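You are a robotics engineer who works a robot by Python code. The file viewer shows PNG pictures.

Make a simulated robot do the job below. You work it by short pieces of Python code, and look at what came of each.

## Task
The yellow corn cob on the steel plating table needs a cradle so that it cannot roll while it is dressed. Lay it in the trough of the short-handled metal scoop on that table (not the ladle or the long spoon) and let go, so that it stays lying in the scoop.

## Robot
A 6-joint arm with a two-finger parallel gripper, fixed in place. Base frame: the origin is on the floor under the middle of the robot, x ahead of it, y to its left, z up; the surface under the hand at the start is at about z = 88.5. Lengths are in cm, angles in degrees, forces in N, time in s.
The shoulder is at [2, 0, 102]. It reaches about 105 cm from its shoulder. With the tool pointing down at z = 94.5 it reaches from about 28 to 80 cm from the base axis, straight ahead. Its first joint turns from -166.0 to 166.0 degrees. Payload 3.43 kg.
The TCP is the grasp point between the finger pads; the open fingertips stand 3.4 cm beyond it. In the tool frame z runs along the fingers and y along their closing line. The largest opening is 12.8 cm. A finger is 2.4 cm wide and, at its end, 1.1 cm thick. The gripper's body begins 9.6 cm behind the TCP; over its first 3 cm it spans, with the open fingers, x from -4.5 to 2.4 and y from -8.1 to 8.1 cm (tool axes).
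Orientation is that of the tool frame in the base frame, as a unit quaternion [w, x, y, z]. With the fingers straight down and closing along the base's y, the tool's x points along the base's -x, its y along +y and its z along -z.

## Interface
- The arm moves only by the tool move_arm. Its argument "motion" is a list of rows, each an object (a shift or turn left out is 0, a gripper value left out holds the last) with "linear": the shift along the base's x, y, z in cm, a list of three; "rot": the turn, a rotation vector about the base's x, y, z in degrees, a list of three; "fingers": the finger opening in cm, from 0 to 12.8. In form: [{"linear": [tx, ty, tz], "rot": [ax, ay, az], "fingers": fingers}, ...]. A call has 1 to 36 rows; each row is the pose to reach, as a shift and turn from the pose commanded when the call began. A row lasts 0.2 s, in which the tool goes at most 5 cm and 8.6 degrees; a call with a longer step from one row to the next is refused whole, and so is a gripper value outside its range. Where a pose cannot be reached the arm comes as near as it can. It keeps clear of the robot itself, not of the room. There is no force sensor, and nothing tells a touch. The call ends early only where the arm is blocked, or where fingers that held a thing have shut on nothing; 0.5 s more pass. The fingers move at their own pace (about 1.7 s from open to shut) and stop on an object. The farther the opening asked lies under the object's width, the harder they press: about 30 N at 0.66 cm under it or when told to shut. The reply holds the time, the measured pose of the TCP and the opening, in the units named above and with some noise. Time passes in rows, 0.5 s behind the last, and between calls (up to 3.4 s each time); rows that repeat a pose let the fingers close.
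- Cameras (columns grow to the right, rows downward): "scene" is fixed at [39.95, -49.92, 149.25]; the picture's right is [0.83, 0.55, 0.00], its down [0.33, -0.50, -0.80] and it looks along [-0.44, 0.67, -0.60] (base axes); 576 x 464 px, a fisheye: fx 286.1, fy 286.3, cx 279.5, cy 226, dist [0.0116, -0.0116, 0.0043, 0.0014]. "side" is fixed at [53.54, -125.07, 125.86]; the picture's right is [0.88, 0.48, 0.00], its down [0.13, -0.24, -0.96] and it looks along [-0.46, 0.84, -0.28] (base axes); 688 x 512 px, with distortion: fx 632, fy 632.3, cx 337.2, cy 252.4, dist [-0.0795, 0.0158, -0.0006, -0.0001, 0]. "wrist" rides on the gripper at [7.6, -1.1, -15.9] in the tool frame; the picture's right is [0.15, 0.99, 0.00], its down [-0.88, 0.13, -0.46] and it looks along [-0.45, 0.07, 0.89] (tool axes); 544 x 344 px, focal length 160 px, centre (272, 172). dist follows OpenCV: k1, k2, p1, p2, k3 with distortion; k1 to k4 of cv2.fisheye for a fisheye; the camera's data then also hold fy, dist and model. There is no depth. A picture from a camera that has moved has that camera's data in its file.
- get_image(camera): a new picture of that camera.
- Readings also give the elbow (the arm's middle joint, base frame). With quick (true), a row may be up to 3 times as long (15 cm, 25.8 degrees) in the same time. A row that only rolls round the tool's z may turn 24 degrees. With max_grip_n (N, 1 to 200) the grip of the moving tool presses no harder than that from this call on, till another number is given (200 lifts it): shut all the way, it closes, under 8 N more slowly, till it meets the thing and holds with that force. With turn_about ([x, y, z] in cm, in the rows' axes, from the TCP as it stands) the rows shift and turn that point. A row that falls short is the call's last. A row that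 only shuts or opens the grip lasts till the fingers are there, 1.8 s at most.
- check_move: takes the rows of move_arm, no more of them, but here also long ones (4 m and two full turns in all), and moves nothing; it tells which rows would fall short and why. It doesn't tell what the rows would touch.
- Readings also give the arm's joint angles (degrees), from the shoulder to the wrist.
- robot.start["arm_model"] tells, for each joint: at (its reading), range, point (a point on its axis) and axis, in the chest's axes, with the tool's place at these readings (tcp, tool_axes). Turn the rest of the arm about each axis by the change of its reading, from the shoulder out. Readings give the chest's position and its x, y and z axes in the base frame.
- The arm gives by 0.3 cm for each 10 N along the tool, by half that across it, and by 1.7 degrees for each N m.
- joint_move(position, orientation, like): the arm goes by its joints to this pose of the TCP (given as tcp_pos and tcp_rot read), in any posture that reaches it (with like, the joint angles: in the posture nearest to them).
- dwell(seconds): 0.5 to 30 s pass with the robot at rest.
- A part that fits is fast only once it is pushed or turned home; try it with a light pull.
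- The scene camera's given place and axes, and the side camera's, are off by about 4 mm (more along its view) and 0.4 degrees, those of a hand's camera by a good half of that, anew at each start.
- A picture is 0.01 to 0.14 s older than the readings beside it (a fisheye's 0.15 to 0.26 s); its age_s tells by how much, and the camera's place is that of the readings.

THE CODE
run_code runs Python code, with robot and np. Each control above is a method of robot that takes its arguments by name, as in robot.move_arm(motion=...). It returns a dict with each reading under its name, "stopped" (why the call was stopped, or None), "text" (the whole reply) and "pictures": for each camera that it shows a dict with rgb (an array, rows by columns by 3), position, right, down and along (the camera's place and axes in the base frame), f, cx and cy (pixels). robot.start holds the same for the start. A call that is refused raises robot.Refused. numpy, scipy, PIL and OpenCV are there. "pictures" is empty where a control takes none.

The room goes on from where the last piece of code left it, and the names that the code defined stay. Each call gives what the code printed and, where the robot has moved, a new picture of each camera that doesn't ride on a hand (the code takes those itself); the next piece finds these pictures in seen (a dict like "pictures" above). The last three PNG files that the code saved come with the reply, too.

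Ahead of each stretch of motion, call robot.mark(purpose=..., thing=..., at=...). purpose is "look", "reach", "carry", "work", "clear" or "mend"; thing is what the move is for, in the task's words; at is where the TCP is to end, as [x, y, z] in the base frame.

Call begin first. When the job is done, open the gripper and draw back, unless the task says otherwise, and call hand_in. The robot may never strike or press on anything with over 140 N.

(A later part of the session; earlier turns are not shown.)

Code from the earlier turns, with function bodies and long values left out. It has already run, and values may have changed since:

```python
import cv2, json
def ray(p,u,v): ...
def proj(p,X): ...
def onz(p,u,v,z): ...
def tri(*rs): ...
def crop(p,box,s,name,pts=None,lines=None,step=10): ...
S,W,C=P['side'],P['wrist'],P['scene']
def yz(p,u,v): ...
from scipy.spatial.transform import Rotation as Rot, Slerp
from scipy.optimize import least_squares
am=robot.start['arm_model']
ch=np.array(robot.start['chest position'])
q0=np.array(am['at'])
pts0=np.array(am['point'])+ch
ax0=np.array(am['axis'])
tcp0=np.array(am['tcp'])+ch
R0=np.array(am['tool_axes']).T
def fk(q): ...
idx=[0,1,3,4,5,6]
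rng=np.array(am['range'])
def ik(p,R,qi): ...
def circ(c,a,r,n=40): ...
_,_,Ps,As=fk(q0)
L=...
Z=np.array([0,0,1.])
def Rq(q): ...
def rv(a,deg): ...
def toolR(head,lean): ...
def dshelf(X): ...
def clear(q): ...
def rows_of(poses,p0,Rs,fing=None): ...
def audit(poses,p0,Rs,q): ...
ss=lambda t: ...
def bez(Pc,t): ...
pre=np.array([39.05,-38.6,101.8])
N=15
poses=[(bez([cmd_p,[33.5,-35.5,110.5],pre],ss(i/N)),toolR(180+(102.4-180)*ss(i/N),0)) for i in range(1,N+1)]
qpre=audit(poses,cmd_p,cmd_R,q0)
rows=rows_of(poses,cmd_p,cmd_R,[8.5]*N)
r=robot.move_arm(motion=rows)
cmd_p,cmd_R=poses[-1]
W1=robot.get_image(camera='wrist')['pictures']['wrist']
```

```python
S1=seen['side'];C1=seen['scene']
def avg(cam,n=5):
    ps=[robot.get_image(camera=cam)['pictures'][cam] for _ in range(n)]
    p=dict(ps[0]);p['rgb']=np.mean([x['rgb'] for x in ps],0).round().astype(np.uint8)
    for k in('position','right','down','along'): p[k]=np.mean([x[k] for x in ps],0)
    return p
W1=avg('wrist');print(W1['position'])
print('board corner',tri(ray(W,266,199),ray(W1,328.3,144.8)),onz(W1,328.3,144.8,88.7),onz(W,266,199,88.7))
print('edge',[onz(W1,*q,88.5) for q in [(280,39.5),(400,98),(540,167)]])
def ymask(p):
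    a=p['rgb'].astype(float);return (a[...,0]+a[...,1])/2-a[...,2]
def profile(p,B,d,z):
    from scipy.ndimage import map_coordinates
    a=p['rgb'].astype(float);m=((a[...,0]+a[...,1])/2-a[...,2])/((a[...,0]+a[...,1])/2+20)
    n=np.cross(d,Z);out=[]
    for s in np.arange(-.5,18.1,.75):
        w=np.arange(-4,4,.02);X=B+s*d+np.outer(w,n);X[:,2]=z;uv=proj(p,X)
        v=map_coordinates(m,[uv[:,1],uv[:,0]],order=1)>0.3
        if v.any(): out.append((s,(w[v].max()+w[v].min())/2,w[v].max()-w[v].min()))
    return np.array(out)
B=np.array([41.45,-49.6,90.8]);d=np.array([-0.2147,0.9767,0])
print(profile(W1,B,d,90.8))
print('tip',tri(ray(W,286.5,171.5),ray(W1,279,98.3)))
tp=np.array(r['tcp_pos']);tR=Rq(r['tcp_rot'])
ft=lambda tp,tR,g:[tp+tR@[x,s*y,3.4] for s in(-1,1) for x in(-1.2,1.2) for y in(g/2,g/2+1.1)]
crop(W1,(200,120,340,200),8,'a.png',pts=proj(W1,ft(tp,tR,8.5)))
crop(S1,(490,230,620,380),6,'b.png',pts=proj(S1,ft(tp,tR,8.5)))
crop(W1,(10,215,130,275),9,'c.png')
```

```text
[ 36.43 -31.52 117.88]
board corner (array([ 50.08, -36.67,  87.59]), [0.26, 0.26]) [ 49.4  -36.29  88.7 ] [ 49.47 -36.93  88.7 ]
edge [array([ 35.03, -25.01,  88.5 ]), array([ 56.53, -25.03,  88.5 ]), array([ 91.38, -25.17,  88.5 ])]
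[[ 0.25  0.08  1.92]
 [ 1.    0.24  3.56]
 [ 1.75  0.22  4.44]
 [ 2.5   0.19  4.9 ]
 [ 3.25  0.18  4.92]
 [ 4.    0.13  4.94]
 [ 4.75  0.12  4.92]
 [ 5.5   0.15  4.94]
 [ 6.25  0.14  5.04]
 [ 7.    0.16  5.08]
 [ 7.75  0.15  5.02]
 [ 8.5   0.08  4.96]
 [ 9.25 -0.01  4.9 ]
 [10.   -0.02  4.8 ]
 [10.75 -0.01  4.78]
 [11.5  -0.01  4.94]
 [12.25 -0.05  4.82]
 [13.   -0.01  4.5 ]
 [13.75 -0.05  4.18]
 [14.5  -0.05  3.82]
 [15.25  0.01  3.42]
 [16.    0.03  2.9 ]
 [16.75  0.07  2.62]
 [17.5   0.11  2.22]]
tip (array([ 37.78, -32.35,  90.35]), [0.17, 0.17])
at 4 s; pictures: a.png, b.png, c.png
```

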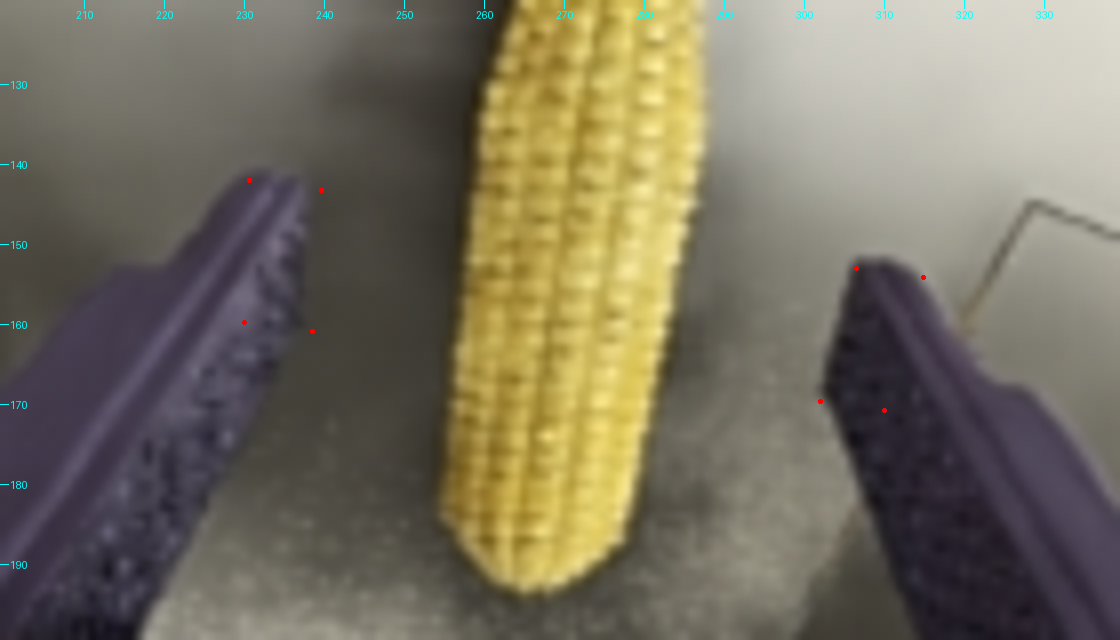

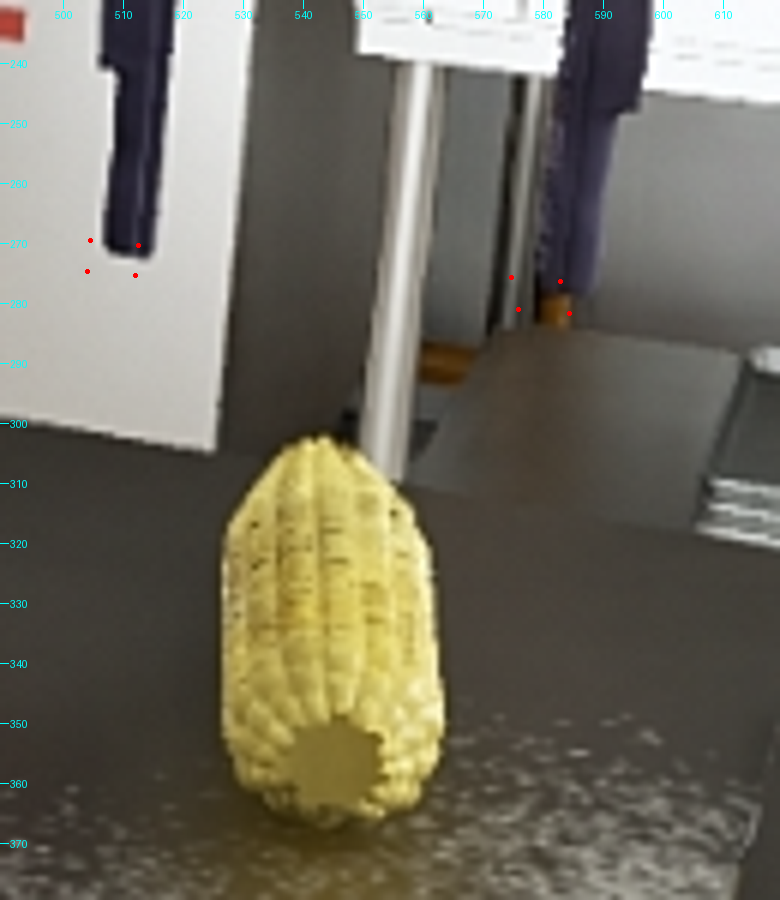

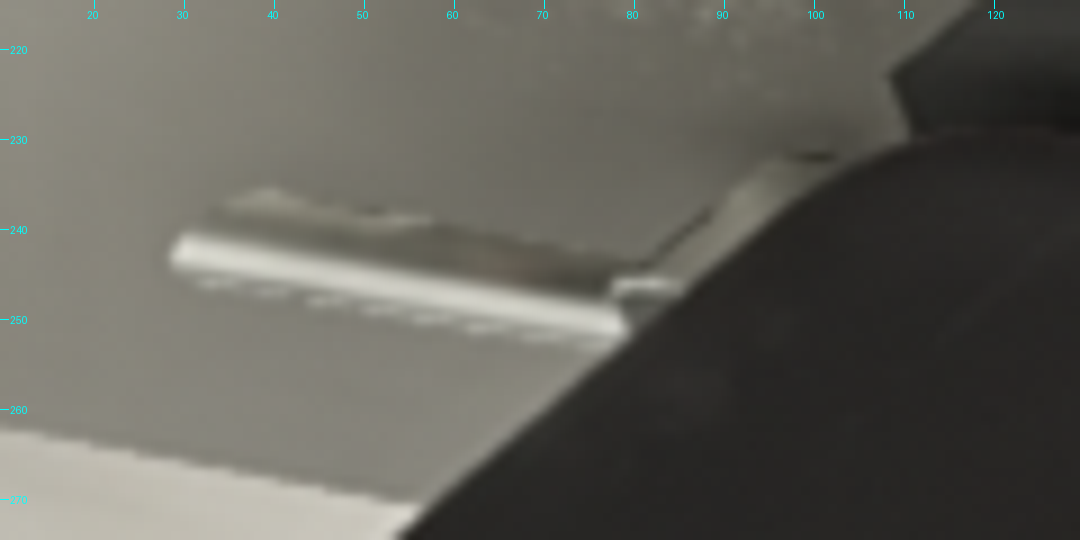

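```python
def adj(p,dp,dr,Rt=None):
    q=dict(p)
    if Rt is not None: dp=Rt@dp;dr=Rt@dr
    M=Rot.from_rotvec(np.radians(dr)).as_matrix()
    q['position']=p['position']+dp
    for k in('right','down','along'): q[k]=M@p[k]
    return q
tp0=np.array(robot.start['tcp_pos']);tR0=Rq(robot.start['tcp_rot']);tp1,tR1=tp.copy(),tR.copy()
def sdf(X,sc,grow=0):
    cx,cy,h,a,b,rr=sc[:6];c,s=np.cos(np.radians(h)),np.sin(np.radians(h))
    u=(X[0]-cx)*c+(X[1]-cy)*s;v=-(X[0]-cx)*s+(X[1]-cy)*c
    q=np.array([abs(u)-a+rr,abs(v)-b+rr]);return np.linalg.norm(np.maximum(q,0))+min(q.max(),0)-rr-grow
def outline(sc,z,grow=0):
    cx,cy,h,a,b,rr=sc[:6];o=[]
    for k,(sx,sy) in enumerate([(1,1),(-1,1),(-1,-1),(1,-1)]):
        for t in np.radians(np.linspace(0,90,6)+90*k): o.append([sx*(a-rr)+(rr+grow)*np.cos(t),sy*(b-rr)+(rr+grow)*np.sin(t),0])
    o.append(o[0]);return np.array(o)@rv(Z,h).T+[cx,cy,z]
rimS=[(140,399),(160,404.7),(190,413.3),(215,420.3),(224,420.2),(232,416.5),(245,405),(256,394),(251,387.5),(230,382.3),(200,375),(182,371),(174,370.5),(168,372),(155,380),(138,392),(135.3,395.5)]
botS=[(143,435),(170,443.5),(200,453),(212,456.3),(222,457.3),(232,454),(245,443),(257,432)]
rimW=[(22,0),(31.3,20),(41,41),(46,48),(53,51.8),(66,53),(78,54),(82,51),(81,46),(73,24),(64,0)]
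extra=[]
def res(x):
    s=adj(S,x[0:3],x[3:6]);w=adj(W,x[6:9],x[9:12],tR0);w1=adj(W1,x[6:9],x[9:12],tR1);c=adj(C,x[12:15],x[15:18])
    zt,ye,ke=x[18:21];bc=x[21:24];sc=x[24:31];tip=x[31:34]
    o=[x[0:3]/.4,x[3:6]/.35,x[6:9]/.2,x[9:12]/.25,x[12:15]/.4,x[15:18]/.35,[(zt-88.5)/.5,ke/.01,(bc[2]-zt-.25)/.15]]
    for X,uv in [(tp0+tR0@[1.2,-7.5,3.4],(434.2,177.3)),(tp0+tR0@[-1.2,-7.5,3.4],(449.5,178)),(tp0+tR0@[1.2,6.4,3.4],(465.5,164.3)),(tp0+tR0@[-1.2,6.4,3.4],(480,164.8)),(tp1+tR1@[-1.2,-4.8,3.4],(510.8,272.3)),(tp1+tR1@[-1.2,4.8,3.4],(583.7,278.6))]: o.append((proj(s,X)[0]-uv)/1.)
    o.append((proj(s,pts0[1])[0]-(408.5,183))/1.5)
    for X,uv in [([1.2,-4.26,3.4],(237.9,141.8)),([-1.2,-4.26,3.4],(237.2,160)),([1.2,4.26,3.4],(306.5,151.8)),([-1.2,4.26,3.4],(302.3,168.5))]: o.append((proj(w1,tp1+tR1@X)[0]-uv)/.8)
    for p,uv in [(w,(266.3,199)),(w1,(328.3,144.6)),(s,(619.5,347.5)),(c,(362.5,457.7))]: o.append((proj(p,bc)[0]-uv)/.7)
    for p,uv in [(w,(286.3,171.5)),(w1,(279,98.5)),(c,(321,413))]: o.append((proj(p,tip)[0]-uv)/1.)
    for p,L,sg in [(s,[(325,271),(520,304),(562,310.5)],.4),(w,[(298.3,208),(308.5,170)],.25),(w1,[(280,39.5),(400,98)],.25),(c,[(340,391.5),(398,417.5)],.3)]:
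        for uv in L: X=onz(p,*uv,zt);o.append([(X[1]-ye-ke*(X[0]-35))/sg])
    o.append([sdf(onz(s,*q,sc[6]),sc)/.12 for q in rimS]);o.append([sdf(onz(w,*q,sc[6]),sc)/.2 for q in rimW])
    o.append([sdf(onz(s,*q,zt+.15),sc,.1)/.25 for q in botS])
    for p,Rt,L in extra:
        pw=adj(p,x[6:9],x[9:12],Rt);o.append([sdf(onz(pw,*q,sc[6]),sc)/.1 for q in L])
    return np.concatenate([np.ravel(a) for a in o])
x0=np.r_[np.zeros(18),88.5,-25,0,49.6,-36.6,88.7,12,-80,3,6,3.5,1,93,37.7,-32.4,90.7]
sol=least_squares(res,x0);x=sol.x;sd=np.sqrt(np.diag(np.linalg.inv(sol.jac.T@sol.jac)))
print(sol.cost,len(sol.fun));print('cams',x[:18]);print('table',x[18:21],sd[18]);print('scoop',x[24:31],sd[24:31]);print('tip',x[31:34])
Sa=lambda p:adj(p,x[0:3],x[3:6]);Wa=lambda p,Rt:adj(p,x[6:9],x[9:12],Rt)
sc=x[24:31];zt=x[18]
crop(S,(60,345,280,475),6,'a.png',lines=[proj(Sa(S),outline(sc,sc[6])),proj(Sa(S),outline(sc,zt+.15,.1))])
crop(W,(0,0,130,80),8,'b.png',lines=[proj(Wa(W,tR0),outline(sc,sc[6])),proj(Wa(W,tR0),outline(sc,zt+.15,.1))])
print('butt',tri(ray(Wa(W,tR0),225.7,175),ray(Sa(S),545.5,356.5)))
print(profile(Wa(W1,tR1),B,d,zt+2.35))
o,dd=ray(Sa(S),300,22);print('shelf',o+dd*(-47.2-o[1])/dd[1])
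```

```text
9.162287874456265 102
cams [-0.11  0.05 -0.31 -0.11 -0.16  0.21 -0.16  0.05  0.11 -0.24 -0.11 -0.04
 -0.09 -0.19 -0.2  -0.21  0.1  -0.03]
table [ 88.34 -25.35   0.01] 0.11751248101568199
scoop [ 11.89 -80.21   4.29   5.91   3.58   1.31  92.69] [0.18 0.18 0.63 0.07 0.04 0.2  0.11]
tip [ 37.82 -32.39  90.88]
butt (array([ 41.64, -49.2 ,  90.74]), [0.16, 0.16])
[[ 0.25  0.38  2.64]
 [ 1.    0.48  3.92]
 [ 1.75  0.36  4.48]
 [ 2.5   0.34  4.96]
 [ 3.25  0.34  4.92]
 [ 4.    0.31  4.94]
 [ 4.75  0.31  4.9 ]
 [ 5.5   0.31  4.94]
 [ 6.25  0.31  5.06]
 [ 7.    0.34  5.08]
 [ 7.75  0.31  5.02]
 [ 8.5   0.23  4.94]
 [ 9.25  0.11  4.78]
 [10.    0.2   4.88]
 [10.75  0.21  4.9 ]
 [11.5   0.13  4.9 ]
 [12.25  0.12  4.76]
 [13.    0.16  4.44]
 [13.75  0.12  4.12]
 [14.5   0.12  3.72]
 [15.25  0.2   3.24]
 [16.    0.21  2.82]
 [16.75  0.26  2.48]
 [17.5   0.22  1.88]]
shelf [  4.74 -47.2  131.79]
at 4 s; pictures: a.png, b.png
```

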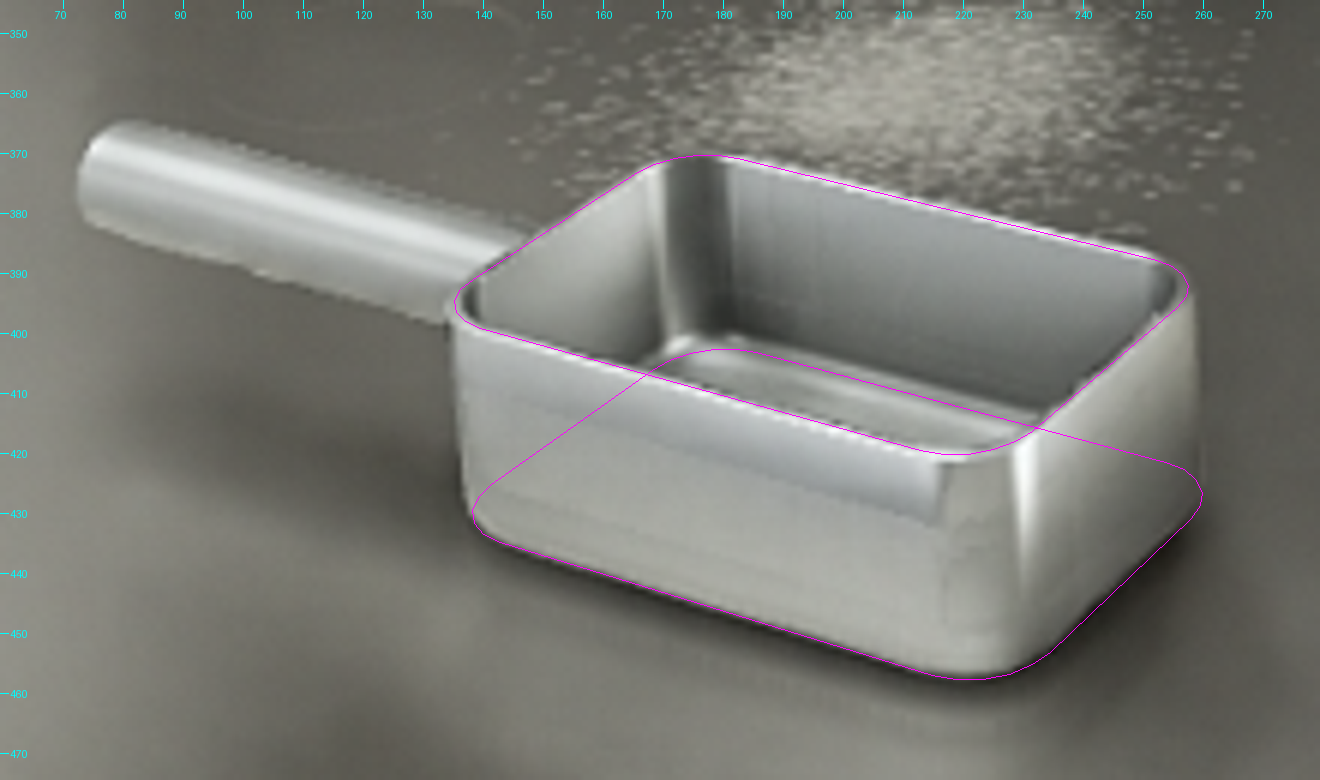

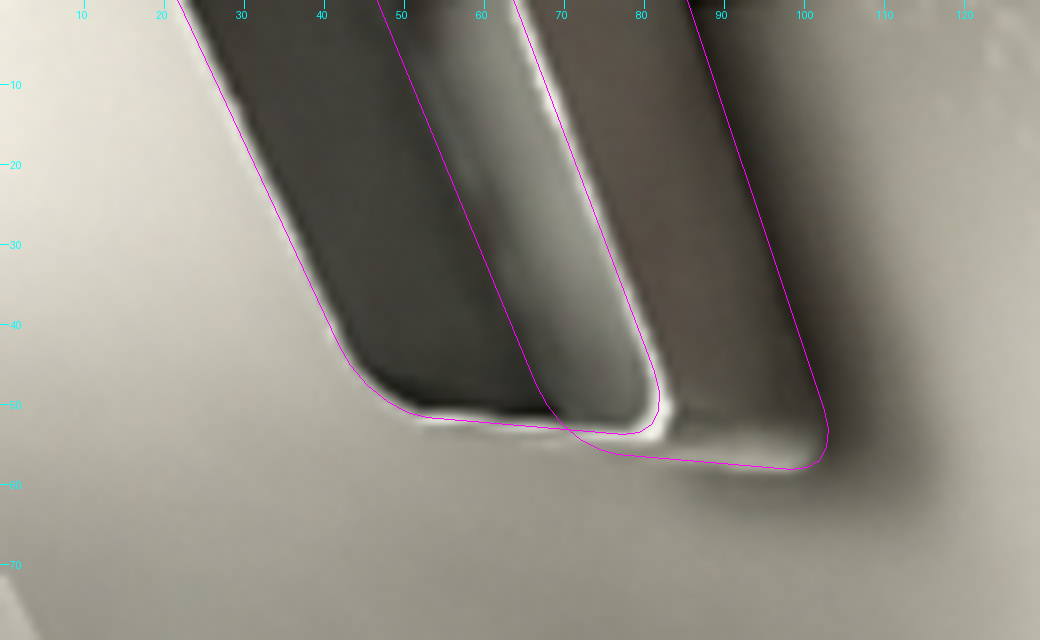

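```python
n=np.cross(d,Z); sg=10.6; depth=0.95; off=3.4-depth; lam=20
G0=B+(sg+0.2)*d+0.17*n; G0[2]=90.8; h0=103.2
prof_s=np.array([0,.8,1.55,2.3,7,11.8,12.8,14.3,15.8,17.4]);prof_r=np.array([1.1,1.85,2.2,2.4,2.42,2.38,2.18,1.82,1.38,1.1])
def cobR(h,th,ph): return rv(Z,h)@rv([0,1,0],-th)@rv([1,0,0],-ph)
def tool(G,h,th,ph):
    R=cobR(h,th,ph)@toolR(0,lam);return G-off*R[:,2],R
def cobpts(p,R,m=24):
    G=p+off*R[:,2];Rc=R@toolR(0,lam).T;t=np.linspace(0,2*np.pi,m+1)
    return np.array([G+np.c_[np.full(m+1,s-sg),rr*np.cos(t),rr*np.sin(t)]@Rc.T for s,rr in zip(prof_s,prof_r)])
def rest(gap,lat,floor,rim,dh=0):
    from scipy.optimize import brentq
    def g(th):
        t=np.radians(th);bz=floor-(prof_s*np.sin(t)-prof_r*np.cos(t)).min();bx=-(sc[3]-.12)+gap-(prof_s*np.cos(t)-prof_r*np.sin(t)).min()
        return (sc[3]-.12-bx)*np.sin(t)-(rim-bz)*np.cos(t)-2.39,bx+sg*np.cos(t),bz+sg*np.sin(t)
    th=brentq(lambda t:g(t)[0],5,50);_,gx,gz=g(th)
    return rv(Z,sc[2])@[gx,lat,0]+[sc[0],sc[1],gz],th
Gf,thf=rest(.5,-.35,88.68,92.75);print(G0,Gf,thf)
for hf in (4,1):
  for ph in (5,7,9,11):
    o=[]
    for dz in (0,6):
        q,e=ik(*tool(Gf+dz*Z,hf,thf,ph),[90,70,0,20,-45,80,90]);o.append((np.round(q[idx]),round(e,2),np.round(clear(q),1)[:2]))
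    print(hf,ph,o)
def carry(N,hf,ph,Gh):
    out=[]
    for i in range(1,N+1):
        t=ss(i/N);G=bez([G0,G0+[0,0,9],[34,-55,100],Gh+[5,7,.8],Gh],t);k=np.clip((t-.1)/.9,0,1);k=.5*k+.5*ss(k)
        out.append(tool(G,h0+(hf-h0)*k,thf*ss((t-.06)/.6),ph*k))
    return out
pg,Rg=tool(G0,h0,0,0);qg,_=ik(pg,Rg,qpre);print(pg,qg,clear(qg))
pc=carry(26,2,10,Gf+6*Z);audit(pc,pg,Rg,qg);print(np.array([cobpts(*p)[...,2].min() for p in pc]))
```

```text
[ 39.3  -39.02  90.8 ] [ 16.53 -80.22  94.84] 27.446151638688704
4 5 [(array([94., 75., 14., 48., 92., 84.]), np.float64(0.0), array([13.2, 12.6])), (array([94., 72., 11., 48., 95., 88.]), np.float64(0.81), array([7.8, 6.8]))]
4 7 [(array([94., 67., 29., 48., 85., 77.]), np.float64(0.0), array([ 9.7, 12.7])), (array([94., 72., 11., 48., 94., 87.]), np.float64(0.12), array([7.7, 6.7]))]
4 9 [(array([94., 64., 36., 49., 81., 74.]), np.float64(0.0), array([ 7.8, 12.8])), (array([94., 64., 27., 48., 87., 81.]), np.float64(0.0), array([6.8, 6.8]))]
4 11 [(array([94., 61., 41., 50., 78., 71.]), np.float64(0.0), array([ 6.6, 13. ])), (array([94., 60., 35., 49., 83., 77.]), np.float64(0.0), array([5., 7.]))]
1 5 [(array([94., 67., 30., 48., 85., 80.]), np.float64(0.0), array([ 9.2, 12.6])), (array([94., 72., 11., 48., 94., 90.]), np.float64(0.01), array([7.6, 6.6]))]
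1 7 [(array([94., 63., 37., 49., 81., 77.]), np.float64(0.0), array([ 7.5, 12.7])), (array([94., 63., 28., 48., 86., 83.]), np.float64(0.0), array([6.4, 6.7]))]
1 9 [(array([94., 60., 42., 50., 77., 74.]), np.float64(0.0), array([ 6.3, 12.8])), (array([94., 59., 36., 48., 82., 80.]), np.float64(0.0), array([4.7, 6.8]))]
1 11 [(array([94., 58., 47., 51., 74., 71.]), np.float64(0.0), array([ 5.3, 13. ])), (array([94., 57., 41., 49., 78., 77.]), np.float64(0.0), array([3.4, 7. ]))]
[ 39.49 -39.83  93.1 ] [50.7  33.45  0.   86.08  8.82 78.72 22.98] [ 5.96  9.31 14.37 18.61]
[ 39.49 -39.83  93.26] step 0.2 cm 0.0 deg q [51. 33. 86.  9. 79. 23.] err 0.00 clear [ 5.9  9.2 14.2 18.5]
[ 39.48 -39.86  93.69] step 0.4 cm 0.0 deg q [51. 33. 86.  9. 79. 23.] err 0.00 clear [ 5.6  8.7 13.8 18.1]
[ 39.45 -39.96  94.36] step 0.7 cm 0.0 deg q [51. 33. 85.  9. 80. 23.] err 0.00 clear [ 5.2  8.1 13.1 17.4]
[ 39.36 -40.21  95.19] step 0.9 cm 0.0 deg q [51. 33. 84.  9. 81. 23.] err 0.00 clear [ 4.5  7.2 12.3 16.5]
[ 39.19 -40.69  96.12] step 1.1 cm 0.3 deg q [51. 33. 83.  9. 83. 23.] err 0.00 clear [ 3.7  6.3 11.4 15.4]
[ 38.86 -41.5   97.08] step 1.3 cm 2.4 deg q [53. 33. 81.  9. 85. 24.] err 0.00 clear [ 2.7  5.5 10.5 14.1]
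[ 38.37 -42.7   98.02] step 1.6 cm 3.7 deg q [54. 34. 78. 11. 88. 25.] err 0.00 clear [ 1.6  4.8  9.8 12.7]
[ 37.66 -44.31  98.89] step 2.0 cm 4.9 deg q [57. 36. 75. 13. 91. 27.] err 0.00 clear [ 0.6  4.4  9.3 11.3]
[ 36.71 -46.34  99.66] step 2.4 cm 6.1 deg q [60. 38. 70. 16. 95. 30.] err 0.00 clear [-0.1  4.2  9.  10.3]
[ 35.5  -48.75 100.32] step 2.8 cm 7.2 deg q [63. 41. 65. 19. 99. 33.] err 0.00 clear [-0.4  4.3  9.   9.8]
[ 34.04 -51.47 100.86] step 3.1 cm 8.1 deg q [ 67.  44.  60.  23. 102.  37.] err 0.00 clear [-0.3  4.7  9.3  9.4]
[ 32.34 -54.41 101.29] step 3.4 cm 8.7 deg q [ 72.  48.  55.  28. 105.  41.] err 0.00 clear [0.4 5.3 9.7 9.3]
[ 30.46 -57.48 101.63] step 3.6 cm 8.9 deg q [ 76.  51.  51.  33. 106.  46.] err 0.00 clear [ 1.2  6.  10.2  9.3]
[ 28.47 -60.56 101.91] step 3.7 cm 8.8 deg q [ 79.  53.  47.  38. 106.  51.] err 0.00 clear [ 2.   6.5 10.6  9.3]
[ 26.45 -63.57 102.13] step 3.6 cm 8.5 deg q [ 83.  54.  45.  42. 104.  56.] err 0.00 clear [ 2.5  6.9 10.9  9.4]
[ 24.49 -66.43 102.33] step 3.5 cm 8.0 deg q [ 85.  55.  44.  44. 100.  60.] err 0.00 clear [ 2.7  6.8 10.8  9.2]
[ 22.63 -69.08 102.49] step 3.2 cm 7.4 deg q [88. 55. 43. 46. 97. 63.] err 0.00 clear [ 2.8  6.7 10.7  9.1]
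[ 20.92 -71.48 102.59] step 3.0 cm 6.6 deg q [90. 56. 42. 47. 93. 66.] err 0.00 clear [ 2.9  6.6 10.6  9.1]
[ 19.4  -73.59 102.65] step 2.6 cm 5.7 deg q [91. 56. 41. 48. 90. 69.] err 0.00 clear [ 3.1  6.6 10.6  9. ]
[ 18.09 -75.38 102.67] step 2.2 cm 4.7 deg q [92. 57. 41. 48. 88. 72.] err 0.00 clear [ 3.3  6.6 10.6  9. ]
[ 17.01 -76.84 102.65] step 1.8 cm 3.8 deg q [93. 57. 40. 48. 86. 74.] err 0.00 clear [ 3.6  6.6 10.6  9.1]
[ 16.15 -77.99 102.62] step 1.4 cm 2.9 deg q [93. 58. 39. 49. 84. 75.] err 0.00 clear [ 3.9  6.7 10.7  9.1]
[ 15.51 -78.84 102.56] step 1.1 cm 2.1 deg q [94. 58. 38. 49. 83. 77.] err 0.00 clear [ 4.1  6.8 10.7  9.2]
[ 15.07 -79.43 102.52] step 0.7 cm 1.4 deg q [94. 59. 37. 49. 82. 77.] err 0.00 clear [ 4.3  6.8 10.8  9.3]
[ 14.82 -79.77 102.48] step 0.4 cm 0.8 deg q [94. 59. 36. 49. 82. 78.] err 0.00 clear [ 4.5  6.9 10.8  9.3]
[ 14.73 -79.88 102.46] step 0.1 cm 0.3 deg q [94. 59. 36. 49. 82. 78.] err 0.00 clear [ 4.5  6.9 10.8  9.3]
[88.53 88.97 89.64 90.47 91.38 92.23 92.96 93.54 93.95 94.21 94.33 94.34
 94.33 94.34 94.39 94.54 94.7  94.81 94.87 94.89 94.87 94.84 94.79 94.74
 94.7  94.69]
at 4 s; pictures: none, as the robot has not moved
```

```python
L1=np.linalg.norm(pts0[3]-pts0[1]);L2=np.linalg.norm(pts0[5]-pts0[3]);SH=pts0[1]
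def fast(p,R):
    w=p-25.1*R[:,2];v=w-SH;D=np.linalg.norm(v);rr=np.hypot(*v[:2]);u=np.r_[v[:2]/rr,0]
    a=np.arccos(np.clip((D*D+L2*L2-L1*L1)/(2*D*L2),-1,1))+np.arcsin(4/L2)-np.arctan2(v[2],rr)
    back=-u*np.cos(a)+Z*np.sin(a)
    return min(dshelf(w+np.outer(np.arange(4,42,1.),back)).min()-5.3,dshelf(w)[0]-5.8),D
print(fast(*pc[9]),fast(*pc[-1]))
lad=np.array([np.array([28.2,-52.5,91])*(1-t)+np.array([18,-33,89])*t for t in np.linspace(0,1,12)])
def dscoop(X):
    Y=(X-[sc[0],sc[1],0])@rv(Z,sc[2]);q=np.c_[abs(Y[:,0])-sc[3]-.1,abs(Y[:,1])-sc[4]-.1,Y[:,2]-92.8]
    return (np.linalg.norm(np.maximum(q,0),axis=1)+np.minimum(q.max(1),0)).min()
def metrics(st):
    p,R=tool(st[:3],*st[3:]);X=cobpts(p,R,12).reshape(-1,3);c,D=fast(p,R)
    return c,D,X[:,2].min()-88.4,np.linalg.norm(X[:,None]-lad,axis=2).min()-1.3,dscoop(X)
def plan(hf,phh):
    a=np.r_[G0,h0,0,0];b=np.r_[Gf+[.6,.3,5.9],hf,thf,phh];ts=np.linspace(0,1,25)[1:];wt=np.array([1,1,1,.3,.4,.5])
    lin=np.array([a+(b-a)*k/5 for k in range(6)])
    def ctrl(y):
        c=lin.copy();c[1:5]+=y.reshape(4,6);c[1,:2]=a[:2]+[0,-1.];c[1,3:]=a[3:];return c
    def f(y):
        c=ctrl(y);M=np.array([metrics(bez(c,t)) for t in ts]);m=lambda v:np.maximum(v,0)
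        return np.r_[3*m(3.0-M[:,0]),3*m(M[:,1]-78.6),3*m(np.minimum(2.5,ts*18)-M[:,2]),3*m(3-M[:,3]),3*m(1.8-M[:,4]),.08*(np.diff(c,2,axis=0)*wt).ravel(),.01*y]
    s=least_squares(f,np.tile([3,-3,2,0,-3,0.],4),max_nfev=60);return ctrl(s.x),s.cost
for lam in (20,26):
    c,cost=plan(2,8);print(lam,cost);print(c)
    for t in np.linspace(0,1,13): st=bez(c,t);print(st,np.array(metrics(st)))
```

```text
(np.float64(-0.426743989665205), np.float64(71.6591502284047)) (np.float64(4.477795424692926), np.float64(78.50581695666357))
20 2.6914149950764163
[[ 39.3  -39.02  90.8  103.2    0.     0.  ]
 [ 39.3  -40.02  96.4  103.2    0.     0.  ]
 [ 42.78 -43.    94.37  95.26  17.78  -9.49]
 [ 40.14 -50.32  95.93  68.96  27.65  -9.63]
 [ 30.59 -62.68 100.84  33.27  27.4   -1.14]
 [ 17.13 -79.92 100.74   2.    27.45   8.  ]]
[ 39.3  -39.02  90.8  103.2    0.     0.  ] [ 5.96 63.94 -0.02 10.41 35.  ]
[ 39.49 -39.58  92.67 102.59   1.09  -0.55] [ 4.59 65.38  1.71 10.38 34.61]
[ 39.85 -40.5   93.82 100.59   3.84  -1.84] [ 3.58 67.61  2.47 10.28 33.94]
[ 40.14 -41.84  94.56  96.97   7.55  -3.36] [ 3.01 70.18  2.7   9.8  32.76]
[ 40.13 -43.66  95.12  91.66  11.64  -4.72] [ 2.97 72.71  2.7   8.83 30.93]
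[ 39.66 -46.01  95.65  84.62  15.69  -5.64] [ 3.42 74.92  2.7   7.44 28.29]
[ 38.6  -48.93  96.27  75.93  19.33  -5.9 ] [ 4.21 76.62  2.81  6.06 24.84]
[ 36.85 -52.45  97.03  65.74  22.37  -5.39] [ 4.96 77.73  3.16  5.51 20.63]
[ 34.36 -56.61  97.92  54.27  24.66  -4.05] [ 5.3  78.27  3.75  6.03 15.73]
[ 31.12 -61.43  98.88  41.8   26.2   -1.93] [ 5.04 78.38  4.49  8.73 10.27]
[ 27.14 -66.91  99.79  28.67  27.06   0.9 ] [ 4.5  78.31  5.28 13.14  4.64]
[ 22.45 -73.08 100.48  15.26  27.39   4.28] [ 4.32 78.39  5.93 19.49  1.82]
[ 17.13 -79.92 100.74   2.    27.45   8.  ] [ 5.43 79.05  6.2  27.31  1.8 ]
26 1.6068468697396399
[[ 39.3  -39.02  90.8  103.2    0.     0.  ]
 [ 39.3  -40.02  95.8  103.2    0.     0.  ]
 [ 40.47 -45.22  96.28  91.49  18.14  -4.48]
 [ 36.75 -53.21  98.34  64.37  28.29  -3.55]
 [ 28.2  -64.58 101.2   31.21  28.83   1.93]
 [ 17.13 -79.92 100.74   2.    27.45   8.  ]]
[ 39.3  -39.02  90.8  103.2    0.     0.  ] [ 5.7  66.03 -0.02 10.41 35.  ]
[ 39.34 -39.72  92.6  102.37   1.11  -0.26] [ 4.48 67.33  1.64 10.16 34.4 ]
[ 39.36 -40.96  93.97  99.83   3.92  -0.83] [ 3.48 69.37  2.6   9.61 33.19]
[ 39.2  -42.71  95.05  95.55   7.72  -1.46] [ 2.98 71.7   3.15  8.66 31.35]
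[ 38.71 -44.94  95.96  89.57  11.93  -1.95] [ 3.08 73.95  3.5   7.31 28.81]
[ 37.82 -47.65  96.79  82.01  16.09  -2.15] [ 3.78 75.87  3.77  6.01 25.63]
[ 36.44 -50.82  97.59  73.    19.87  -1.96] [ 4.82 77.3   4.04  5.53 21.85]
[ 34.53 -54.45  98.37  62.74  23.02  -1.32] [ 5.79 78.18  4.4   5.48 17.63]
[ 32.08 -58.55  99.12  51.46  25.41  -0.22] [ 6.27 78.56  4.85  7.36 13.  ]
[ 29.08 -63.14  99.82  39.44  26.97   1.33] [ 6.14 78.57  5.32 10.14  8.07]
[ 25.56 -68.21 100.38  26.98  27.75   3.28] [ 5.74 78.43  5.78 14.67  3.62]
[ 21.56 -73.8  100.72  14.39  27.85   5.53] [ 5.61 78.44  6.12 20.45  1.78]
[ 17.13 -79.92 100.74   2.    27.45   8.  ] [ 6.51 78.96  6.2  27.31  1.8 ]
at 4 s; pictures: none, as the robot has not moved
```

```python
lam=25
pg,Rg=tool(G0,h0,0,0)
N=8
poses=[(bez([cmd_p,pg+[0.05,-.6,3.5],pg],ss(i/N)),toolR(102.4+(h0-102.4)*ss(i/N),lam*ss(i/N)**1.4)) for i in range(1,N+1)]
qg=audit(poses,cmd_p,cmd_R,qpre)
assert min(fast(*p)[0] for p in poses)>2.5
rows=rows_of(poses+[poses[-1]],cmd_p,cmd_R,[8.5]*N+[0])
r=robot.move_arm(motion=rows,max_grip_n=30);print(r['text']);cmd_p,cmd_R=poses[-1]
W2=avg('wrist',3);S2=avg('side',3);tp2,tR2=np.array(r['tcp_pos']),Rq(r['tcp_rot'])
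X=cobpts(tp2,tR2)
crop(W2,(170,30,380,230),5,'a.png',lines=[proj(Wa(W2,tR2),c) for c in X[4:]],step=20)
crop(S2,(490,260,620,380),7,'b.png',lines=[proj(Sa(S2),c) for c in X[[0,3,5,9]]])
```

```text
[ 39.09 -38.77 101.35] step 0.5 cm 0.3 deg q [46. 17. 97.  0. 67. 31.] err 0.00 clear [ 5.7  3.6  7.6 17.8]
[ 39.2  -39.17 100.19] step 1.2 cm 1.6 deg q [47. 19. 96.  1. 67. 30.] err 0.00 clear [ 5.2  3.5  8.  17.7]
[ 39.33 -39.62  98.64] step 1.6 cm 3.1 deg q [48. 22. 94.  3. 69. 28.] err 0.00 clear [ 4.6  3.7  8.7 17.6]
[ 39.44 -39.97  96.97] step 1.7 cm 4.5 deg q [49. 25. 91.  5. 72. 26.] err 0.00 clear [ 4.5  4.6  9.9 17.4]
[ 39.51 -40.14  95.41] step 1.6 cm 5.2 deg q [50. 29. 88.  7. 76. 25.] err 0.00 clear [ 4.9  6.3 11.5 17.4]
[ 39.54 -40.15  94.16] step 1.3 cm 5.0 deg q [51. 33. 85.  9. 80. 23.] err 0.00 clear [ 5.2  8.2 13.3 17.6]
[ 39.54 -40.07  93.32] step 0.8 cm 3.8 deg q [51. 36. 83. 10. 83. 22.] err 0.00 clear [ 5.6  9.7 14.6 17.8]
[ 39.53 -40.02  93.02] step 0.3 cm 1.5 deg q [52. 37. 82. 10. 84. 22.] err 0.00 clear [ 5.7 10.2 15.2 18. ]
time_s: 7.7
tcp_pos: [39.42, -39.99, 93.18]
tcp_rot: [-0.17, 0.606, 0.765, 0.134]
finger_gap: 0.0
joint angles: [51.6, 36.6, 0.0, 81.8, 10.4, 84.6, 22.1]
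elbow: [18.54, -21.06, 131.6]
joints allow a turn about the tool's z of: [150.0, -190.0]
chest position: [0.08, -0.05, 101.8]
chest axes: [[1.0, 0.0002, -0.0003], [-0.0002, 1.0, 0.0], [0.0003, 0.0, 1.0]]
at 8 s; pictures: scene, side, a.png, b.png
```

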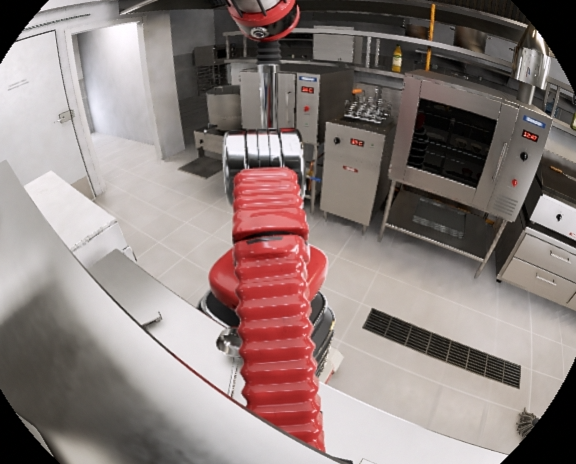

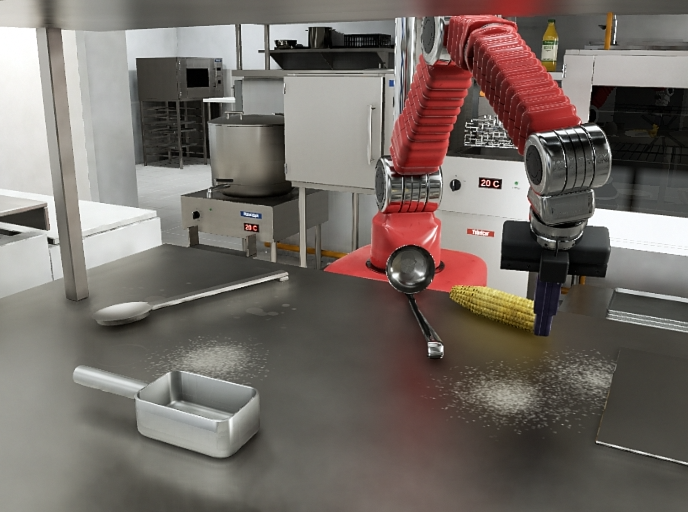

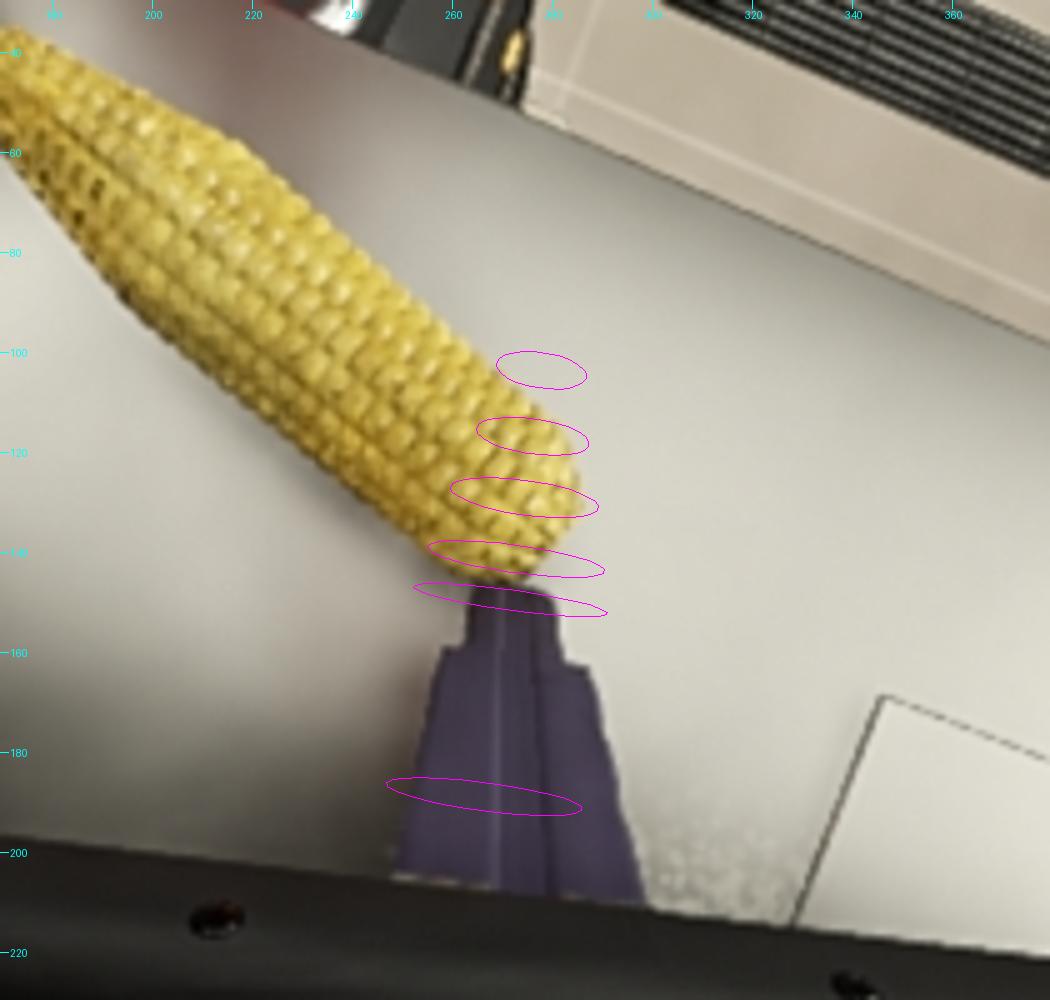

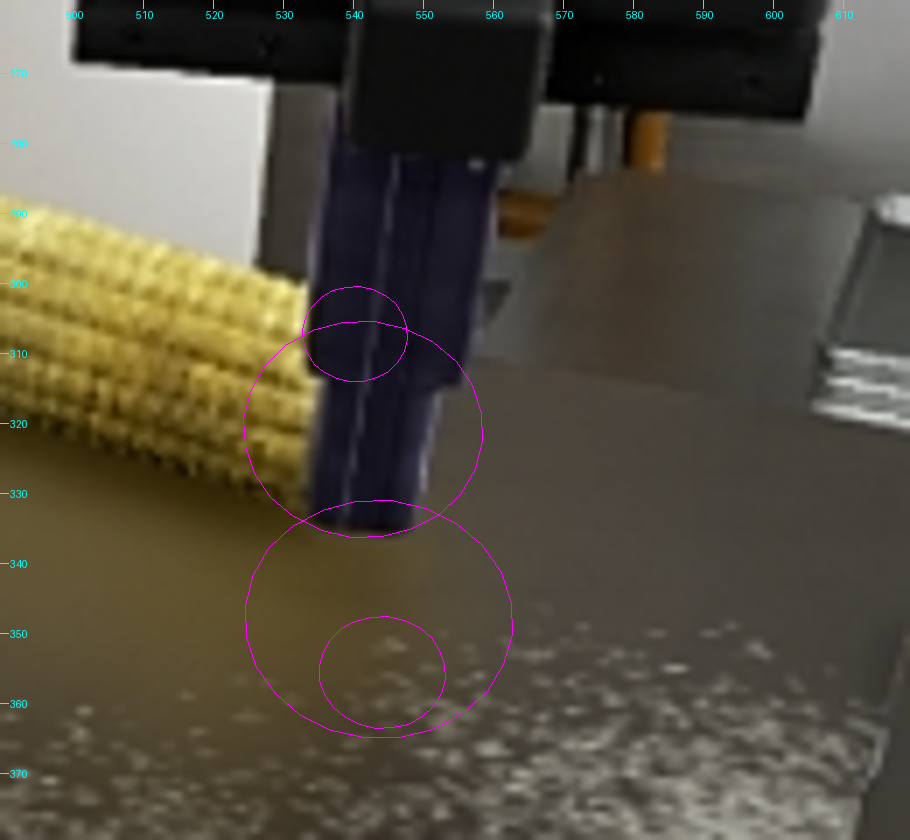

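```python
print(r['stopped'])
rr_=robot.get_image(camera='wrist');print(rr_['text'])
W3=avg('wrist',4);S3=avg('side',4);C3=avg('scene',2)
print(np.abs(W3['rgb'].astype(int)-W2['rgb']).mean(),np.abs(W3['rgb'].astype(int)-W2['rgb'])[20:150,140:290].mean())
crop(W3,(0,0,544,344),2,'a.png',step=40)
crop(S3,(370,225,600,375),5,'b.png',step=20)
crop(W3,(120,0,320,170),5,'c.png',step=20)
print(list(r['pictures'].keys()))
```

```text
None
taken
3.1102424618103055 3.7991623931623932
[]
at 8 s; pictures: a.png, b.png, c.png
```

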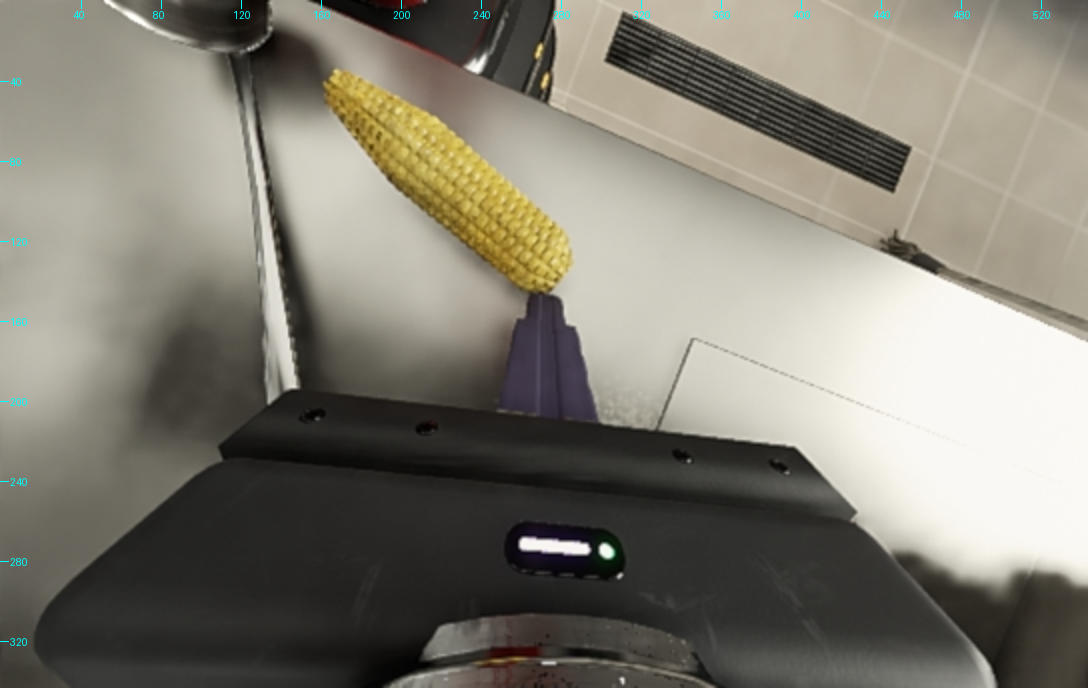

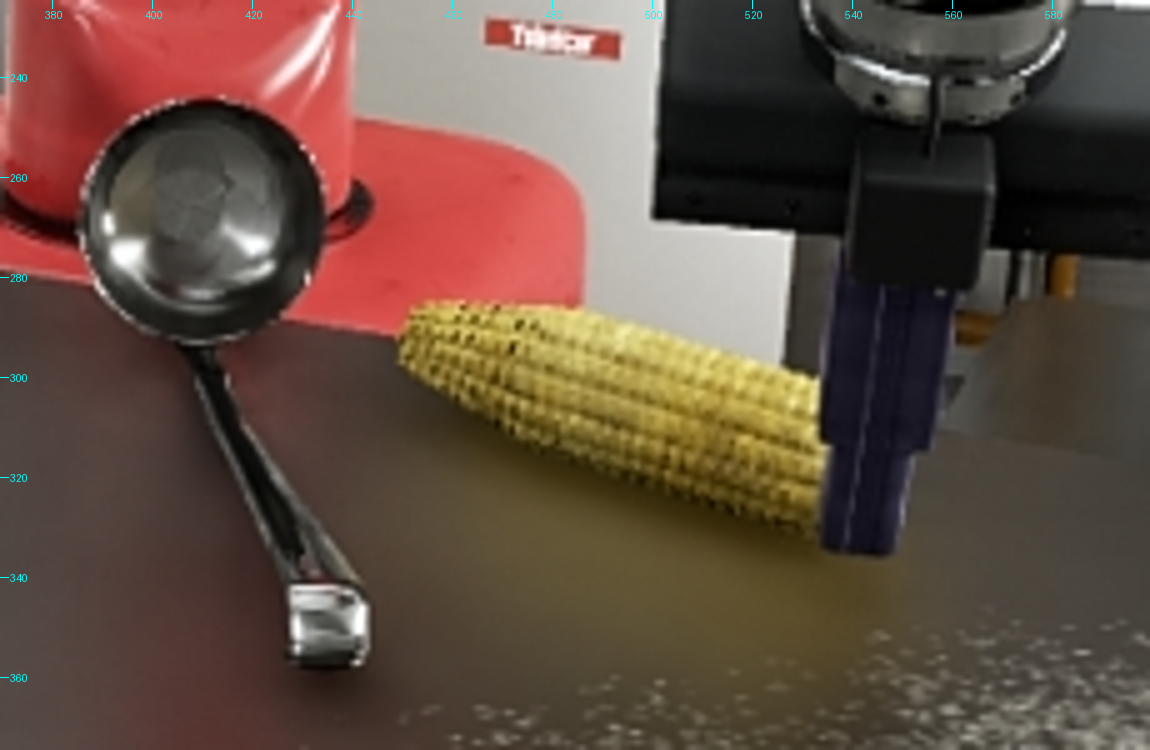

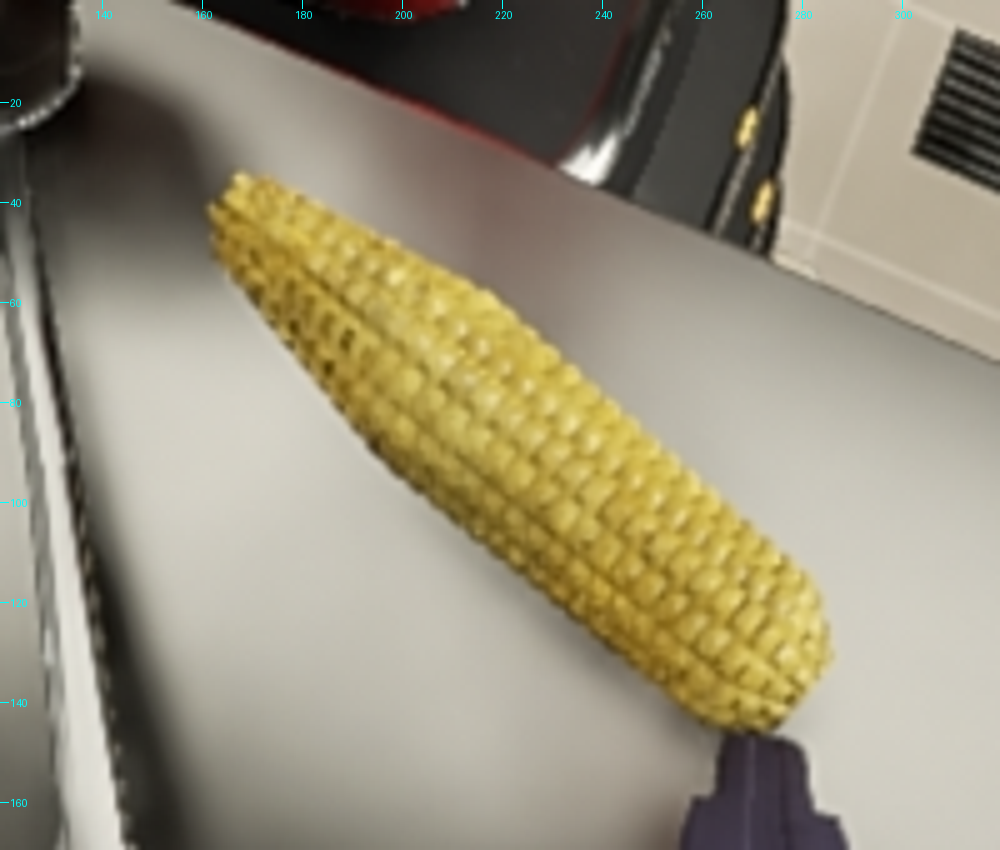

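```python
w3=Wa(W3,tR2);s3=Sa(S3)
print('tip',tri(ray(w3,165,42),ray(s3,451.5,292)),onz(w3,165,42,90.8),'butt',onz(w3,280,138,90.8))
B2=onz(w3,280,138,90.8);T2=onz(w3,165,42,90.8);d2=(T2-B2)/np.linalg.norm(T2-B2);print(np.linalg.norm(T2-B2),np.degrees(np.arctan2(d2[1],d2[0])))
def contour(p,box,thr=.3):
    a=p['rgb'].astype(float);m=((a[...,0]+a[...,1])/2-a[...,2])/((a[...,0]+a[...,1])/2+20)
    k=((m>thr)&(a[...,1]>.6*a[...,0])&(a[...,0]>70)).astype(np.uint8);kk=np.zeros_like(k);kk[box[1]:box[3],box[0]:box[2]]=k[box[1]:box[3],box[0]:box[2]]
    return max(cv2.findContours(kk,cv2.RETR_EXTERNAL,cv2.CHAIN_APPROX_NONE)[0],key=len)[:,0].astype(float)
def cobX(G,h,th=0,m=36):
    t=np.linspace(0,2*np.pi,m+1);Rc=cobR(h,th,0)
    return np.array([G+np.c_[np.full(m+1,s-sg),q*np.cos(t),q*np.sin(t)]@Rc.T for s,q in zip(prof_s,prof_r)])
def hull(p,X): return cv2.convexHull(proj(p,X.reshape(-1,3)).astype(np.float32))
def hd(p,X,pts): H=hull(p,X);return np.array([cv2.pointPolygonTest(H,(float(u),float(v)),True) for u,v in pts])
cw=contour(W3,(150,25,300,150))[::4]
cs=[(455,284.5),(470,285.5),(486,286),(505,291),(525,298),(449.5,296),(460,305),(474,313),(490,319),(510,325),(528,330)]
f=lambda y:np.r_[hd(w3,cobX(y[:3],y[3]),cw)-.5,2*hd(s3,cobX(y[:3],y[3]),cs)]
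so=least_squares(f,np.r_[B2+sg*d2,157],diff_step=1e-3,loss='soft_l1');print(so.x,np.std(so.fun),np.mean(so.fun))
G1,h1=so.x[:3],so.x[3]
cl=lambda H:np.r_[H[:,0],H[:1,0]]
crop(W3,(120,0,320,170),5,'a.png',step=20,lines=[cl(hull(w3,cobX(G1,h1)))],pts=proj(w3,G1))
crop(S3,(430,265,570,355),7,'b.png',step=20,lines=[cl(hull(s3,cobX(G1,h1)))])
```

```text
tip (array([ 22.84, -30.55,  90.35]), [0.11, 0.11]) [ 23.05 -30.73  90.8 ] butt [ 39.36 -36.07  90.8 ]
17.159237543205755 161.8477050469485
[ 29.55 -32.65  90.33 161.19] 0.8723191286371971 0.7591581654305014
at 8 s; pictures: a.png, b.png
```

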